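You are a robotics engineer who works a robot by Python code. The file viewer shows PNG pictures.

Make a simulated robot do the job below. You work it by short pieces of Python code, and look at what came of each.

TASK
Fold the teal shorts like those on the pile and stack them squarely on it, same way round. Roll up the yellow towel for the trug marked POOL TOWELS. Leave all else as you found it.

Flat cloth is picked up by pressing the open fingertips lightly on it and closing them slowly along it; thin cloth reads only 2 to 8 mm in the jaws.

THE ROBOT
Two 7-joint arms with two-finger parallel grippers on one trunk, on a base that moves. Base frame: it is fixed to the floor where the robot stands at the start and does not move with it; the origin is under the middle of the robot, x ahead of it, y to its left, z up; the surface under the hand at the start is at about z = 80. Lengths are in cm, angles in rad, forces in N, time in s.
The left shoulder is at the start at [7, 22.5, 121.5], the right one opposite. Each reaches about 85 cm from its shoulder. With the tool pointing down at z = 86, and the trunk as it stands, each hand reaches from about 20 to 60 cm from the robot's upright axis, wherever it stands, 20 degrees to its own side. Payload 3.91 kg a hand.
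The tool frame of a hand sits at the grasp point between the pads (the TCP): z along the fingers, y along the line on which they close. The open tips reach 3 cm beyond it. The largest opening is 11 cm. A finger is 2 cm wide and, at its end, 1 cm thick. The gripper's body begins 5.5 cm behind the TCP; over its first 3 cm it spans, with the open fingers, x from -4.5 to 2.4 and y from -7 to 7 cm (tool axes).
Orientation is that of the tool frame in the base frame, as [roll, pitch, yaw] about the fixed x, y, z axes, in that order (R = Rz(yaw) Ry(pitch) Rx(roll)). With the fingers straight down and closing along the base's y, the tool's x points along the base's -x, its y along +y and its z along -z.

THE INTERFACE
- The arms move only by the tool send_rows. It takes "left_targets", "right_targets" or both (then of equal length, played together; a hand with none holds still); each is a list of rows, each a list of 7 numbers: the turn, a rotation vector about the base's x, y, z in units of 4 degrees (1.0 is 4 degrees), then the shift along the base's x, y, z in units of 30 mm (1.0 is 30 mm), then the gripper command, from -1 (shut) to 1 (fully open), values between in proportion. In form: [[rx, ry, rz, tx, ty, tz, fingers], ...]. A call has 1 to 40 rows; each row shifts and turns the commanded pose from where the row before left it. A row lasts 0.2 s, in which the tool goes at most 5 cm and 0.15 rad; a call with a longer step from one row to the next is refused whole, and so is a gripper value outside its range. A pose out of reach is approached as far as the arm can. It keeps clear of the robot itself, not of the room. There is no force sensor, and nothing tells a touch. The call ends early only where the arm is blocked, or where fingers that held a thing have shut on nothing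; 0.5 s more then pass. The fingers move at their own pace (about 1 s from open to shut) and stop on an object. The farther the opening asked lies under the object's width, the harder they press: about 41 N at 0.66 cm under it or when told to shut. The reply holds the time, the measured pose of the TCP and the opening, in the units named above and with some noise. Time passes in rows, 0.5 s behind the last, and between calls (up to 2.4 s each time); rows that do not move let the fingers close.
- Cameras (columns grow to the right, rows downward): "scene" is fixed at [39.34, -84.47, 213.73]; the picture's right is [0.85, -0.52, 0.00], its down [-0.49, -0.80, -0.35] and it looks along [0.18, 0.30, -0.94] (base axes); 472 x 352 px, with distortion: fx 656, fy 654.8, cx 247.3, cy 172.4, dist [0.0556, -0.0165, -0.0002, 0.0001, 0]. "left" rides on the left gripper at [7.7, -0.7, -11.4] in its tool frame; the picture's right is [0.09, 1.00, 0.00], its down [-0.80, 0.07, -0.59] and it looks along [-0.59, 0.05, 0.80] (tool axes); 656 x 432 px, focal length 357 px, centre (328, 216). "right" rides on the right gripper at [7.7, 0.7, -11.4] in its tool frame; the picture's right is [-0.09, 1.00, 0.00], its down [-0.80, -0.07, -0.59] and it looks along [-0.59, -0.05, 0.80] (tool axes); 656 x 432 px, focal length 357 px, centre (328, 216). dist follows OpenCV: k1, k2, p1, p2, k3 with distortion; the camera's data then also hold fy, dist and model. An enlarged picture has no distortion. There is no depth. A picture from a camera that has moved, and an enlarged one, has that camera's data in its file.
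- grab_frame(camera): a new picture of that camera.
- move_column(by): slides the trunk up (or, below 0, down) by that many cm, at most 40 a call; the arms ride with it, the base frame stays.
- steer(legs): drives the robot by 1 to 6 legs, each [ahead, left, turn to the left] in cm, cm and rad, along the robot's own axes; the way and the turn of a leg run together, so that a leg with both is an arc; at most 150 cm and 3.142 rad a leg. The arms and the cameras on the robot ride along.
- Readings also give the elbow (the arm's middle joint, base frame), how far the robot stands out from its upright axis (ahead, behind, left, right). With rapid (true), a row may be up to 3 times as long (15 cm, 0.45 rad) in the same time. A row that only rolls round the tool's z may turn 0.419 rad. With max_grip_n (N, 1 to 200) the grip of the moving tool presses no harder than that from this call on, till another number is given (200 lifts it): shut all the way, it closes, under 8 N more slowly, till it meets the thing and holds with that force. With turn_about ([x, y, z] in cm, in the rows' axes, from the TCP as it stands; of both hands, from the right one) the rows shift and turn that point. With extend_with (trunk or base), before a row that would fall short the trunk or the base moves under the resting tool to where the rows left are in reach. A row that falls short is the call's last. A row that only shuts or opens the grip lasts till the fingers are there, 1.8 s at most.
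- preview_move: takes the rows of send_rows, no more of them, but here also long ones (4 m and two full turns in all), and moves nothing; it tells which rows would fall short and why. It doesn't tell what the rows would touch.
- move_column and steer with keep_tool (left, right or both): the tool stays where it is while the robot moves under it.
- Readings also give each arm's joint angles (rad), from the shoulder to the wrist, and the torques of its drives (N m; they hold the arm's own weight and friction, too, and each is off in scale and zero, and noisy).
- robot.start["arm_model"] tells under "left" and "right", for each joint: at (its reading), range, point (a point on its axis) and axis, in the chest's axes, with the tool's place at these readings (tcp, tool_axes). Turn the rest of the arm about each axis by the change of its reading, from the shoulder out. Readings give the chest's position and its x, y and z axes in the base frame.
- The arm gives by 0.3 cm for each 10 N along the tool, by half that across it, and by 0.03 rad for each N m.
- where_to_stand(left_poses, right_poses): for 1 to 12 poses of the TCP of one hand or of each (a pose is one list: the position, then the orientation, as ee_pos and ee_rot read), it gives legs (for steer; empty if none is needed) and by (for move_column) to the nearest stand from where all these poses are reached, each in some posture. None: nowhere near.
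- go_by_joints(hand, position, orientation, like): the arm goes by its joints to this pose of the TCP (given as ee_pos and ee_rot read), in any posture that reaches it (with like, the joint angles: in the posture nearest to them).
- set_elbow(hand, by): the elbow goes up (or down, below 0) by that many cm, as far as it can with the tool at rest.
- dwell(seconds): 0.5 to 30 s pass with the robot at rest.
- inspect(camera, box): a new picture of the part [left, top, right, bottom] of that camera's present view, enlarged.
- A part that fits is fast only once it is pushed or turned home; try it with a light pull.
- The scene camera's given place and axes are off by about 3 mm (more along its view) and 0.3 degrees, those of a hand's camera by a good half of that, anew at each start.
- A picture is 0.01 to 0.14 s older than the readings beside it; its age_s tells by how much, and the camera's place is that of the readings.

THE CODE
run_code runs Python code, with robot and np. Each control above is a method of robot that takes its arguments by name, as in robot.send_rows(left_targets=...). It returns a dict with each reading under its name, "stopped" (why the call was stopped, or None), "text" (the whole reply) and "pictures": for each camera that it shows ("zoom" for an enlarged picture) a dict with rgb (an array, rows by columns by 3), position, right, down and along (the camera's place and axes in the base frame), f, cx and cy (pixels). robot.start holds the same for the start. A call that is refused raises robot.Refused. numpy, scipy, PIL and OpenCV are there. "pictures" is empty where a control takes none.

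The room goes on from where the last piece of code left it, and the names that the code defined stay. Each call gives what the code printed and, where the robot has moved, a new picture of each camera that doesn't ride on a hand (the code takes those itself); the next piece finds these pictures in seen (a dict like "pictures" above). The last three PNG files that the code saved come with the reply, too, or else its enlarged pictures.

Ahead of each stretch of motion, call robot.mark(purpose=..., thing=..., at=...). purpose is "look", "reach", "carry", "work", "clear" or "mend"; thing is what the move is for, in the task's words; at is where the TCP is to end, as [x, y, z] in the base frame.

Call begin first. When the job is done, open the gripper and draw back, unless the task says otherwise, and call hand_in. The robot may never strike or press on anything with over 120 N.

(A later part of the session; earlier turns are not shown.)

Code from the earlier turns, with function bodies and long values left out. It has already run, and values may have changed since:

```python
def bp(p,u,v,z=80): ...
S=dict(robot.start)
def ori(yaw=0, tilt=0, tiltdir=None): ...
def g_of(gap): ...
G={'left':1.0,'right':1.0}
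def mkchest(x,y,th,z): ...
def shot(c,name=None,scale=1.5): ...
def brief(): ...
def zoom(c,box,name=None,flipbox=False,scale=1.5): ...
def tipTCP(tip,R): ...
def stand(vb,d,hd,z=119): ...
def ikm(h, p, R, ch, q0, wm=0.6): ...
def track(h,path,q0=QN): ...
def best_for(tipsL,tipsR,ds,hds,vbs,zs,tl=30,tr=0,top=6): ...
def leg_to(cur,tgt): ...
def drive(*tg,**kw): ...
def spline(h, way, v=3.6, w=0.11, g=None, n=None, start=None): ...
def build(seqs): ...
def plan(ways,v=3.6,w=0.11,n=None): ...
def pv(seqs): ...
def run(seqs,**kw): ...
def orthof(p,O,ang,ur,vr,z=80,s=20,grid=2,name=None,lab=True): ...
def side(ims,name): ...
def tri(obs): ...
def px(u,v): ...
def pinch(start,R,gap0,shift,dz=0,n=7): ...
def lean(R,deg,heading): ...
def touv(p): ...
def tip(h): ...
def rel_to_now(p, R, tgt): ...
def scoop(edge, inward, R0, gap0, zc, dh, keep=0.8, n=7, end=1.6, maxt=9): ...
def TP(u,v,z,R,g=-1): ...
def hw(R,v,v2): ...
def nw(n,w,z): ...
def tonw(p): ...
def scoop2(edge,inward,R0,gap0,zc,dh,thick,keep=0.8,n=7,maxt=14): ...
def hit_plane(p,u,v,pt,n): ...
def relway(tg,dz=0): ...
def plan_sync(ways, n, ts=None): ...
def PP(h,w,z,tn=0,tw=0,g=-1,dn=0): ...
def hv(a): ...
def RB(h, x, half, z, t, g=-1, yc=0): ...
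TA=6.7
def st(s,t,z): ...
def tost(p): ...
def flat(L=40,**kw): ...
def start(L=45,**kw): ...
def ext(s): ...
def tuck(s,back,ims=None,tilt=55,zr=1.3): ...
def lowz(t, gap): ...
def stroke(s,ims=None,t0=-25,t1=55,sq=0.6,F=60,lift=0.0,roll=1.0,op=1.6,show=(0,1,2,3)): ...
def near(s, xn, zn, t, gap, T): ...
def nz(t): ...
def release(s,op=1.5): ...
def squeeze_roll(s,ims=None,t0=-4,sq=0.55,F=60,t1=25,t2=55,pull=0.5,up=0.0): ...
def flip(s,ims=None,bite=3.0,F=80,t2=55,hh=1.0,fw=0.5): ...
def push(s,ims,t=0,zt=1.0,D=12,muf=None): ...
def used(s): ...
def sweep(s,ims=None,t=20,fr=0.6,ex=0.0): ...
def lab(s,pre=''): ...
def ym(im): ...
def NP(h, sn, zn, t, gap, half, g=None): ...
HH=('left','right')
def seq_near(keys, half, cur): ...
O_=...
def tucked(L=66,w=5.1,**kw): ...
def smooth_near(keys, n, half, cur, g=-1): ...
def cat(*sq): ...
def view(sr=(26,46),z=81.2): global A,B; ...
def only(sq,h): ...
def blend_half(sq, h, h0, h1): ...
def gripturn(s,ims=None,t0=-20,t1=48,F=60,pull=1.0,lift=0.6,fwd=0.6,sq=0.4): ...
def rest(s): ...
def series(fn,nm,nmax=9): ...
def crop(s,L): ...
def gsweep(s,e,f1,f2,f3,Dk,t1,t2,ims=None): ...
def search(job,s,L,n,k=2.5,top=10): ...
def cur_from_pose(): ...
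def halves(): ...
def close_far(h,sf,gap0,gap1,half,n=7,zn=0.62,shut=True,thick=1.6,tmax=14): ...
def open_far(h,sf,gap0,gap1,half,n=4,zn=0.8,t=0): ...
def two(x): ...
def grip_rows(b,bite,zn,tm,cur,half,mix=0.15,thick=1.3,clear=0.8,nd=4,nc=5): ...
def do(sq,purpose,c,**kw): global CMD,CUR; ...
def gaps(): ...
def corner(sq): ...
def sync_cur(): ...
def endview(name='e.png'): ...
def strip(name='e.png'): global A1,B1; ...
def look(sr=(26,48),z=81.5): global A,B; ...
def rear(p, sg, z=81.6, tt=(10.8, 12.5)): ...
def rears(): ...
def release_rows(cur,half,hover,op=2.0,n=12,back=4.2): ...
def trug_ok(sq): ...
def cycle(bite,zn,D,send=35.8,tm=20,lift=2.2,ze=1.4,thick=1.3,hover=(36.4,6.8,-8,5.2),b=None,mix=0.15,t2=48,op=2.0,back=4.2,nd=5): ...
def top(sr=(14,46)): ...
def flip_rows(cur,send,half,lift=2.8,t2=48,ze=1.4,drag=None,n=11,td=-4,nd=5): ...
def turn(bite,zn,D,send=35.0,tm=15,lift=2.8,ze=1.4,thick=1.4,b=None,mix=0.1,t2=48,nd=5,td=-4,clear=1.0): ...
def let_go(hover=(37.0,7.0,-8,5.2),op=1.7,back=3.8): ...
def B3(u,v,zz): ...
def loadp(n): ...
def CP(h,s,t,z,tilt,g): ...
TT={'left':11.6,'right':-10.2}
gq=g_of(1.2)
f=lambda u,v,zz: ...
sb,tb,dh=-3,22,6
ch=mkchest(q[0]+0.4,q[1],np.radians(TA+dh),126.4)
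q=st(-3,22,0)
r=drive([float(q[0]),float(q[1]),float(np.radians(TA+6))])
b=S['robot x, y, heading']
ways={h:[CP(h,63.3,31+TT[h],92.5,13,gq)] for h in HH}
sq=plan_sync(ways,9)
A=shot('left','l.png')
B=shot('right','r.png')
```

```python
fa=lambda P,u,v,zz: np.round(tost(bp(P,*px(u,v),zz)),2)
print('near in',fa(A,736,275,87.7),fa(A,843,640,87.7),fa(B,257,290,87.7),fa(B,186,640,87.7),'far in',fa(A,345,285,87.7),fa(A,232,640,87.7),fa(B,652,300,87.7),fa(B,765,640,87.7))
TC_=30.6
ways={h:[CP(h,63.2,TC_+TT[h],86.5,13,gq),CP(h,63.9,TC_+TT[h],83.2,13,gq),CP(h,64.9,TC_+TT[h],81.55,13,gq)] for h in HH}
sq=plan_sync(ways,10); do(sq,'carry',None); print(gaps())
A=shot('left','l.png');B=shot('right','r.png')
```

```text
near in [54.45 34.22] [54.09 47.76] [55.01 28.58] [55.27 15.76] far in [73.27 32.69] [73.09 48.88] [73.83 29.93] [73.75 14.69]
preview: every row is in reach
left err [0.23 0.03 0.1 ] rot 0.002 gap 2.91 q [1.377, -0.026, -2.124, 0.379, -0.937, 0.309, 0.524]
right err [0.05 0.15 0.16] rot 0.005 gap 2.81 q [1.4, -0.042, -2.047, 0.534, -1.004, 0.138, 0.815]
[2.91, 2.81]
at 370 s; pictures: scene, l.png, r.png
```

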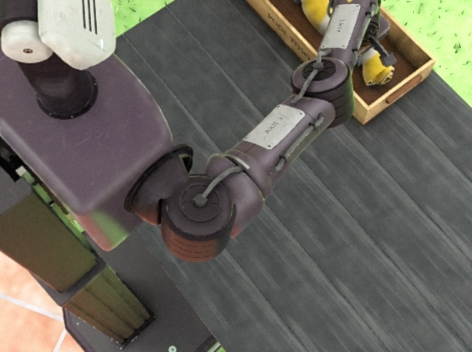

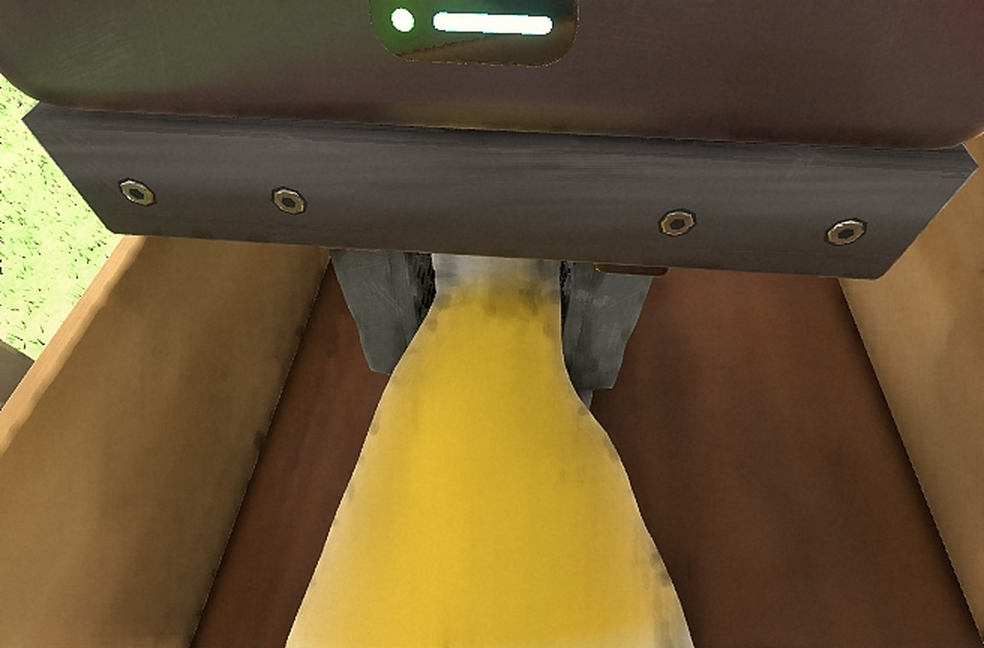

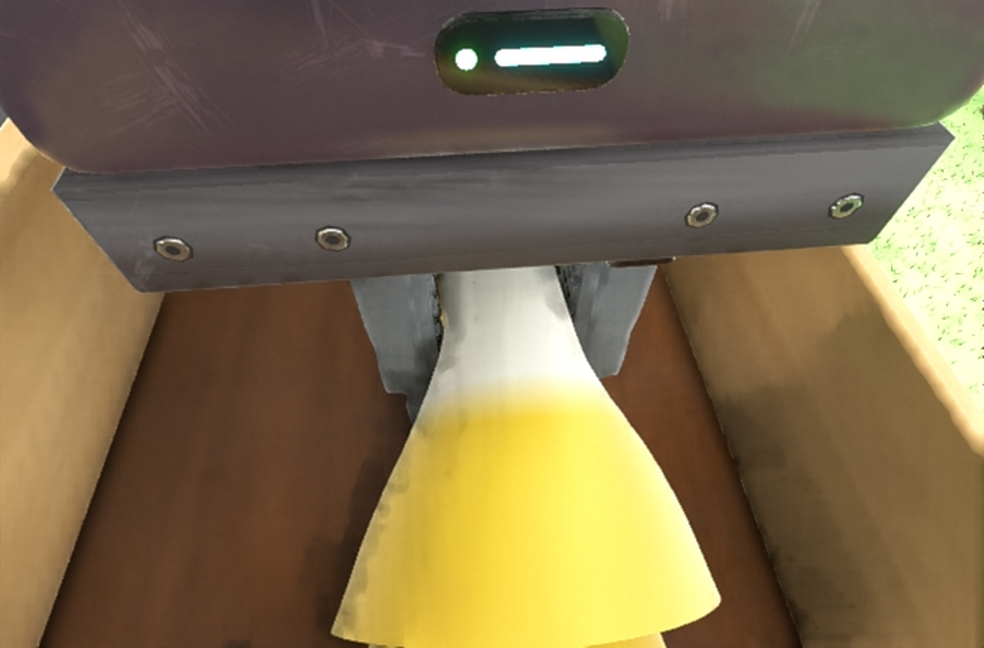

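```python
s1={h:[CP(h,64.9-0.6*i/6,TC_+TT[h],81.55+0.95*min(1,i/5),13,g_of(3.0+7.4*min(1,i/5))) for i in range(1,8)] for h in HH}
for h in HH: s1[h][-1]=CP(h,64.3,TC_+TT[h],82.5,13,g_of(10.4))
CMD={h:s1[h][-1][:2] for h in HH}; G0=dict(G); CM0={h:sq[h][-1][:2] for h in HH}
for h in HH: G[h]=g_of(10.4)
s2=plan_sync({h:[CP(h,63.2,TC_+TT[h],88.5,13,g_of(10.4)),CP(h,58,TC_+TT[h]+(4 if h=='left' else -4),98,13,1.0)] for h in HH},9)
G.update(G0); CMD=CM0
sq=cat(s1,s2); do(sq,'clear',None); print(gaps())
A=shot('left','l.png');B=shot('right','r.png'); z=zoom('scene',[220,0,460,140],'z2.png')
```

```text
preview: every row is in reach
left err [ 0.04  0.08 -0.05] rot 0.007 gap 10.82 q [1.78, 0.511, -1.915, 1.299, -1.206, 0.096, 0.702]
right err [ 0.02  0.05 -0.03] rot 0.004 gap 11.0 q [1.806, 0.4, -1.922, 1.407, -1.244, 0.047, 1.115]
[10.82, 11.0]
at 374 s; pictures: scene, l.png, r.png, z2.png
```

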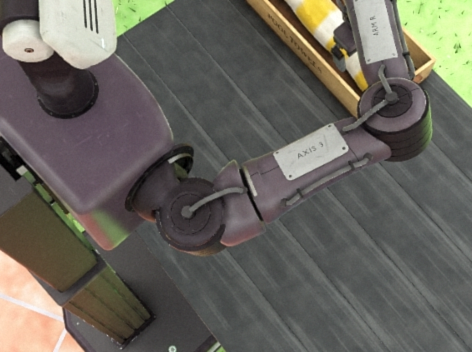

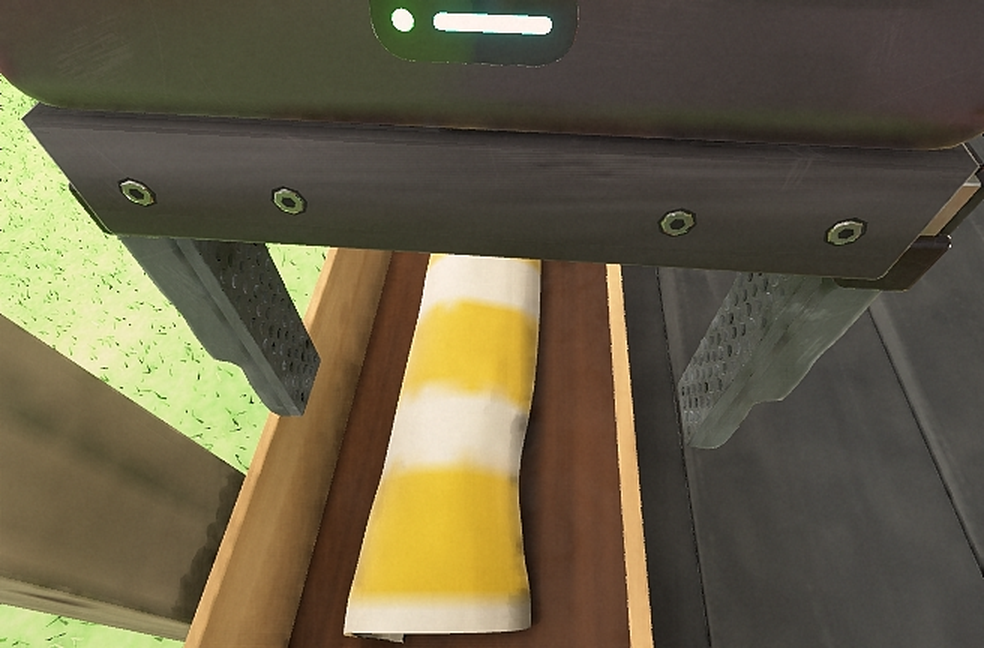

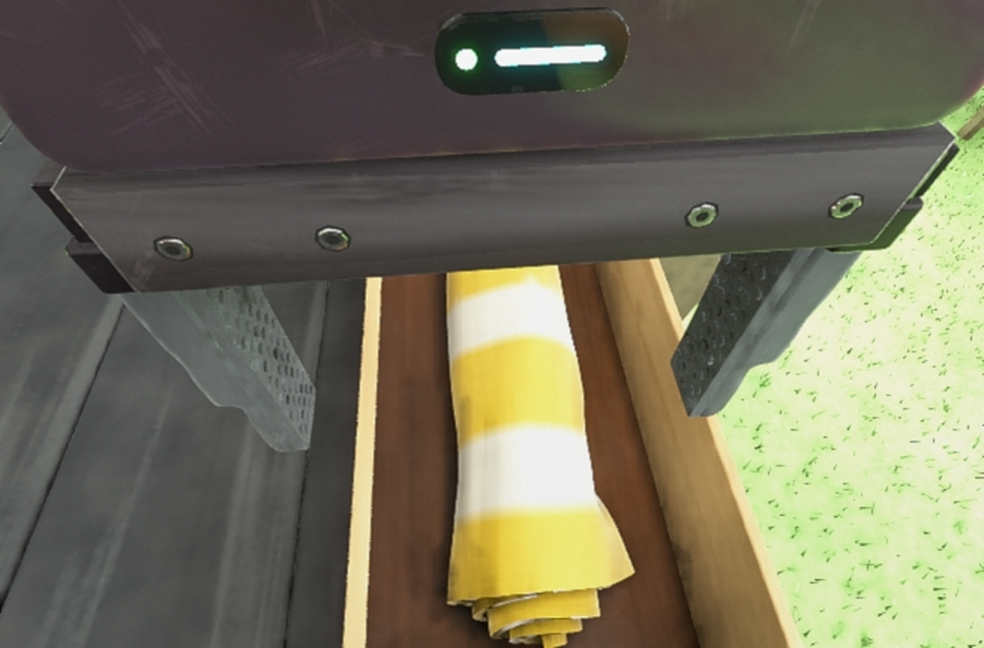

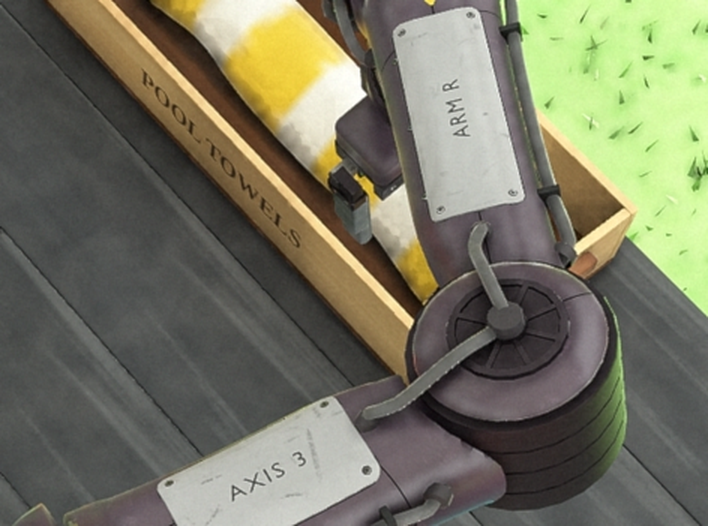

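```python
a=zoom('left',[300,480,600,648],flipbox=True)['rgb'][::-1,::-1]; b=zoom('right',[400,470,700,648],flipbox=True)['rgb'][::-1,::-1]
side([np.ascontiguousarray(a),np.ascontiguousarray(b)],'e.png')
A=shot('left');B=shot('right')
side([orthof(A,O_,TA,(52,76),(28,56),z=83.3,s=20),orthof(B,O_,TA,(52,76),(6,34),z=83.3,s=20)],'o.png')
```

```text
at 374 s; pictures: e.png, o.png
```

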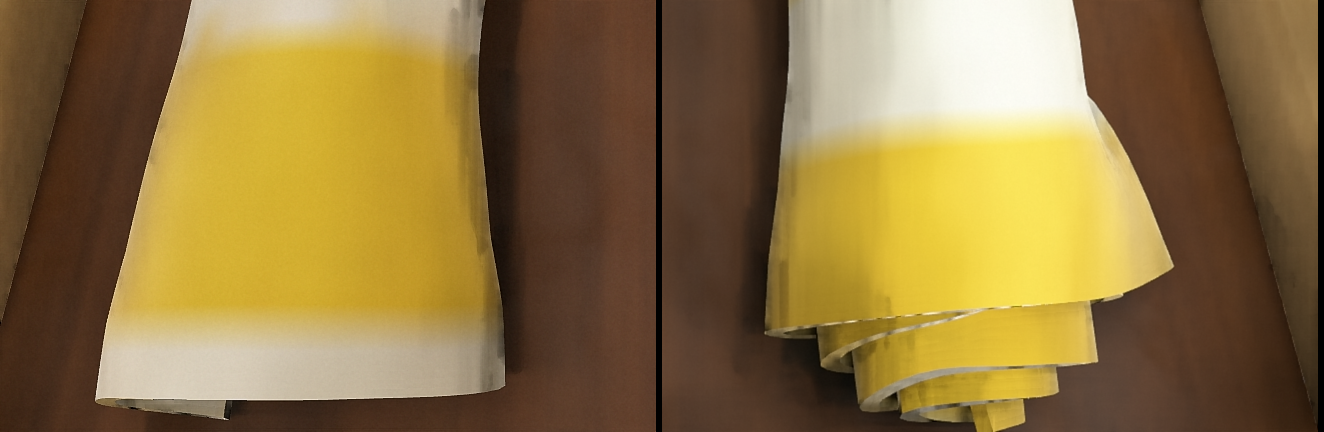

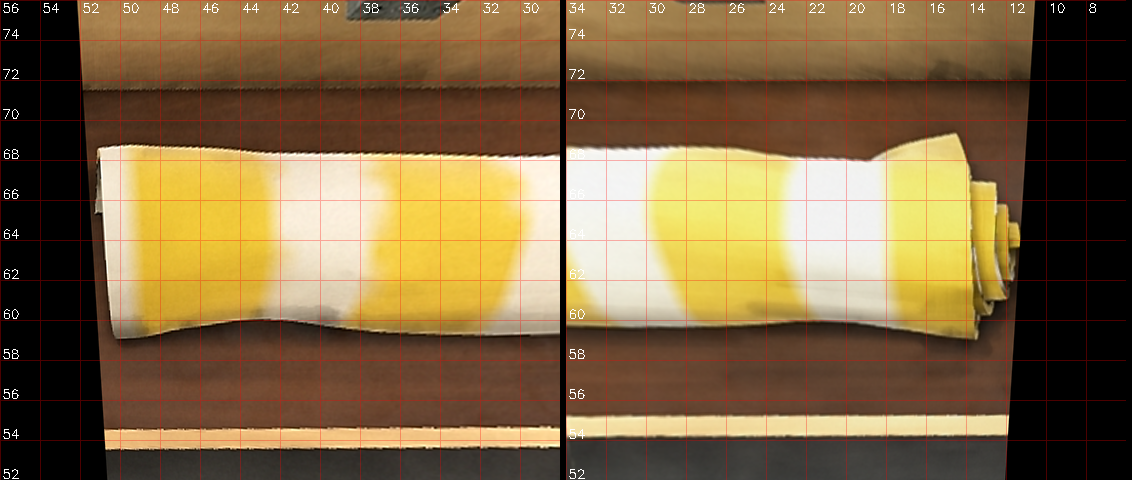

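```python
ways={h:[CP(h,40,26+(17 if h=='left' else -17),100,8,1.0)] for h in HH}
sq=plan_sync(ways,7); do(sq,'clear',None)
robot.dwell(seconds=2)
z=zoom('scene',[220,0,460,140],'z2.png'); A=shot('left','l.png')
```

```text
preview: every row is in reach
left err [-0.01  0.05 -0.01] rot 0.004 gap 10.82 q [2.035, 0.761, -2.025, 2.065, -1.244, 0.101, 1.162]
right err [-0.01  0.03  0.04] rot 0.002 gap 11.0 q [2.1, 0.789, -2.065, 2.201, -1.255, 0.091, 1.463]
at 379 s; pictures: scene, z2.png, l.png
```

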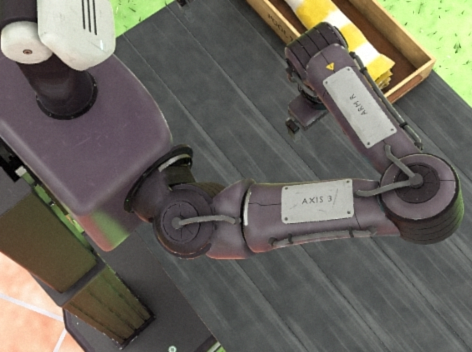

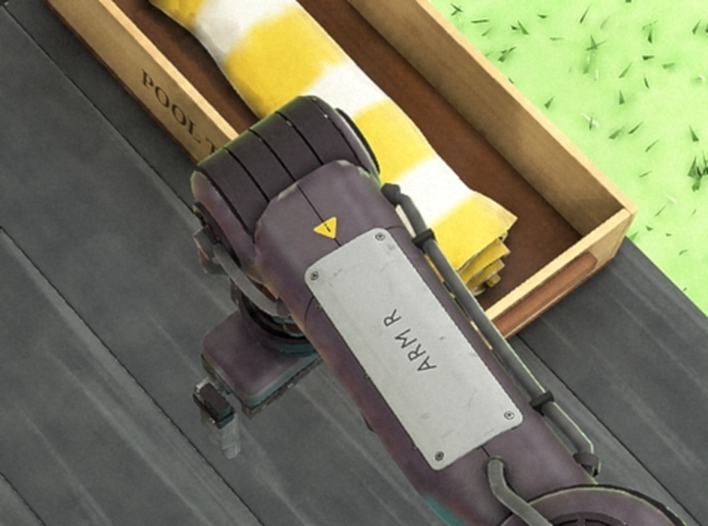

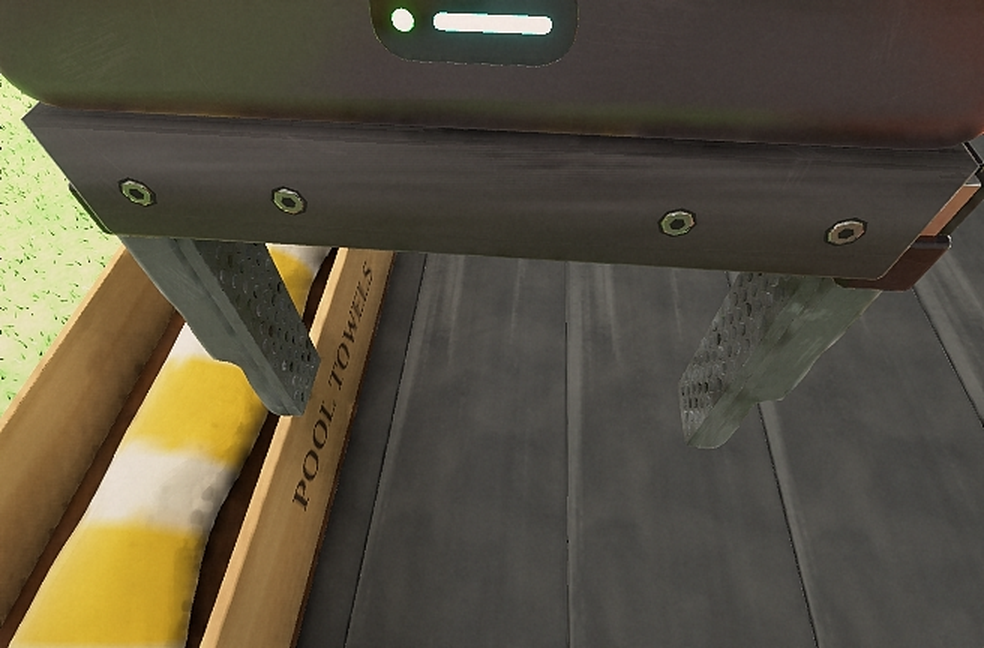

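Request:
hand_in()

```text
Handed in.
```

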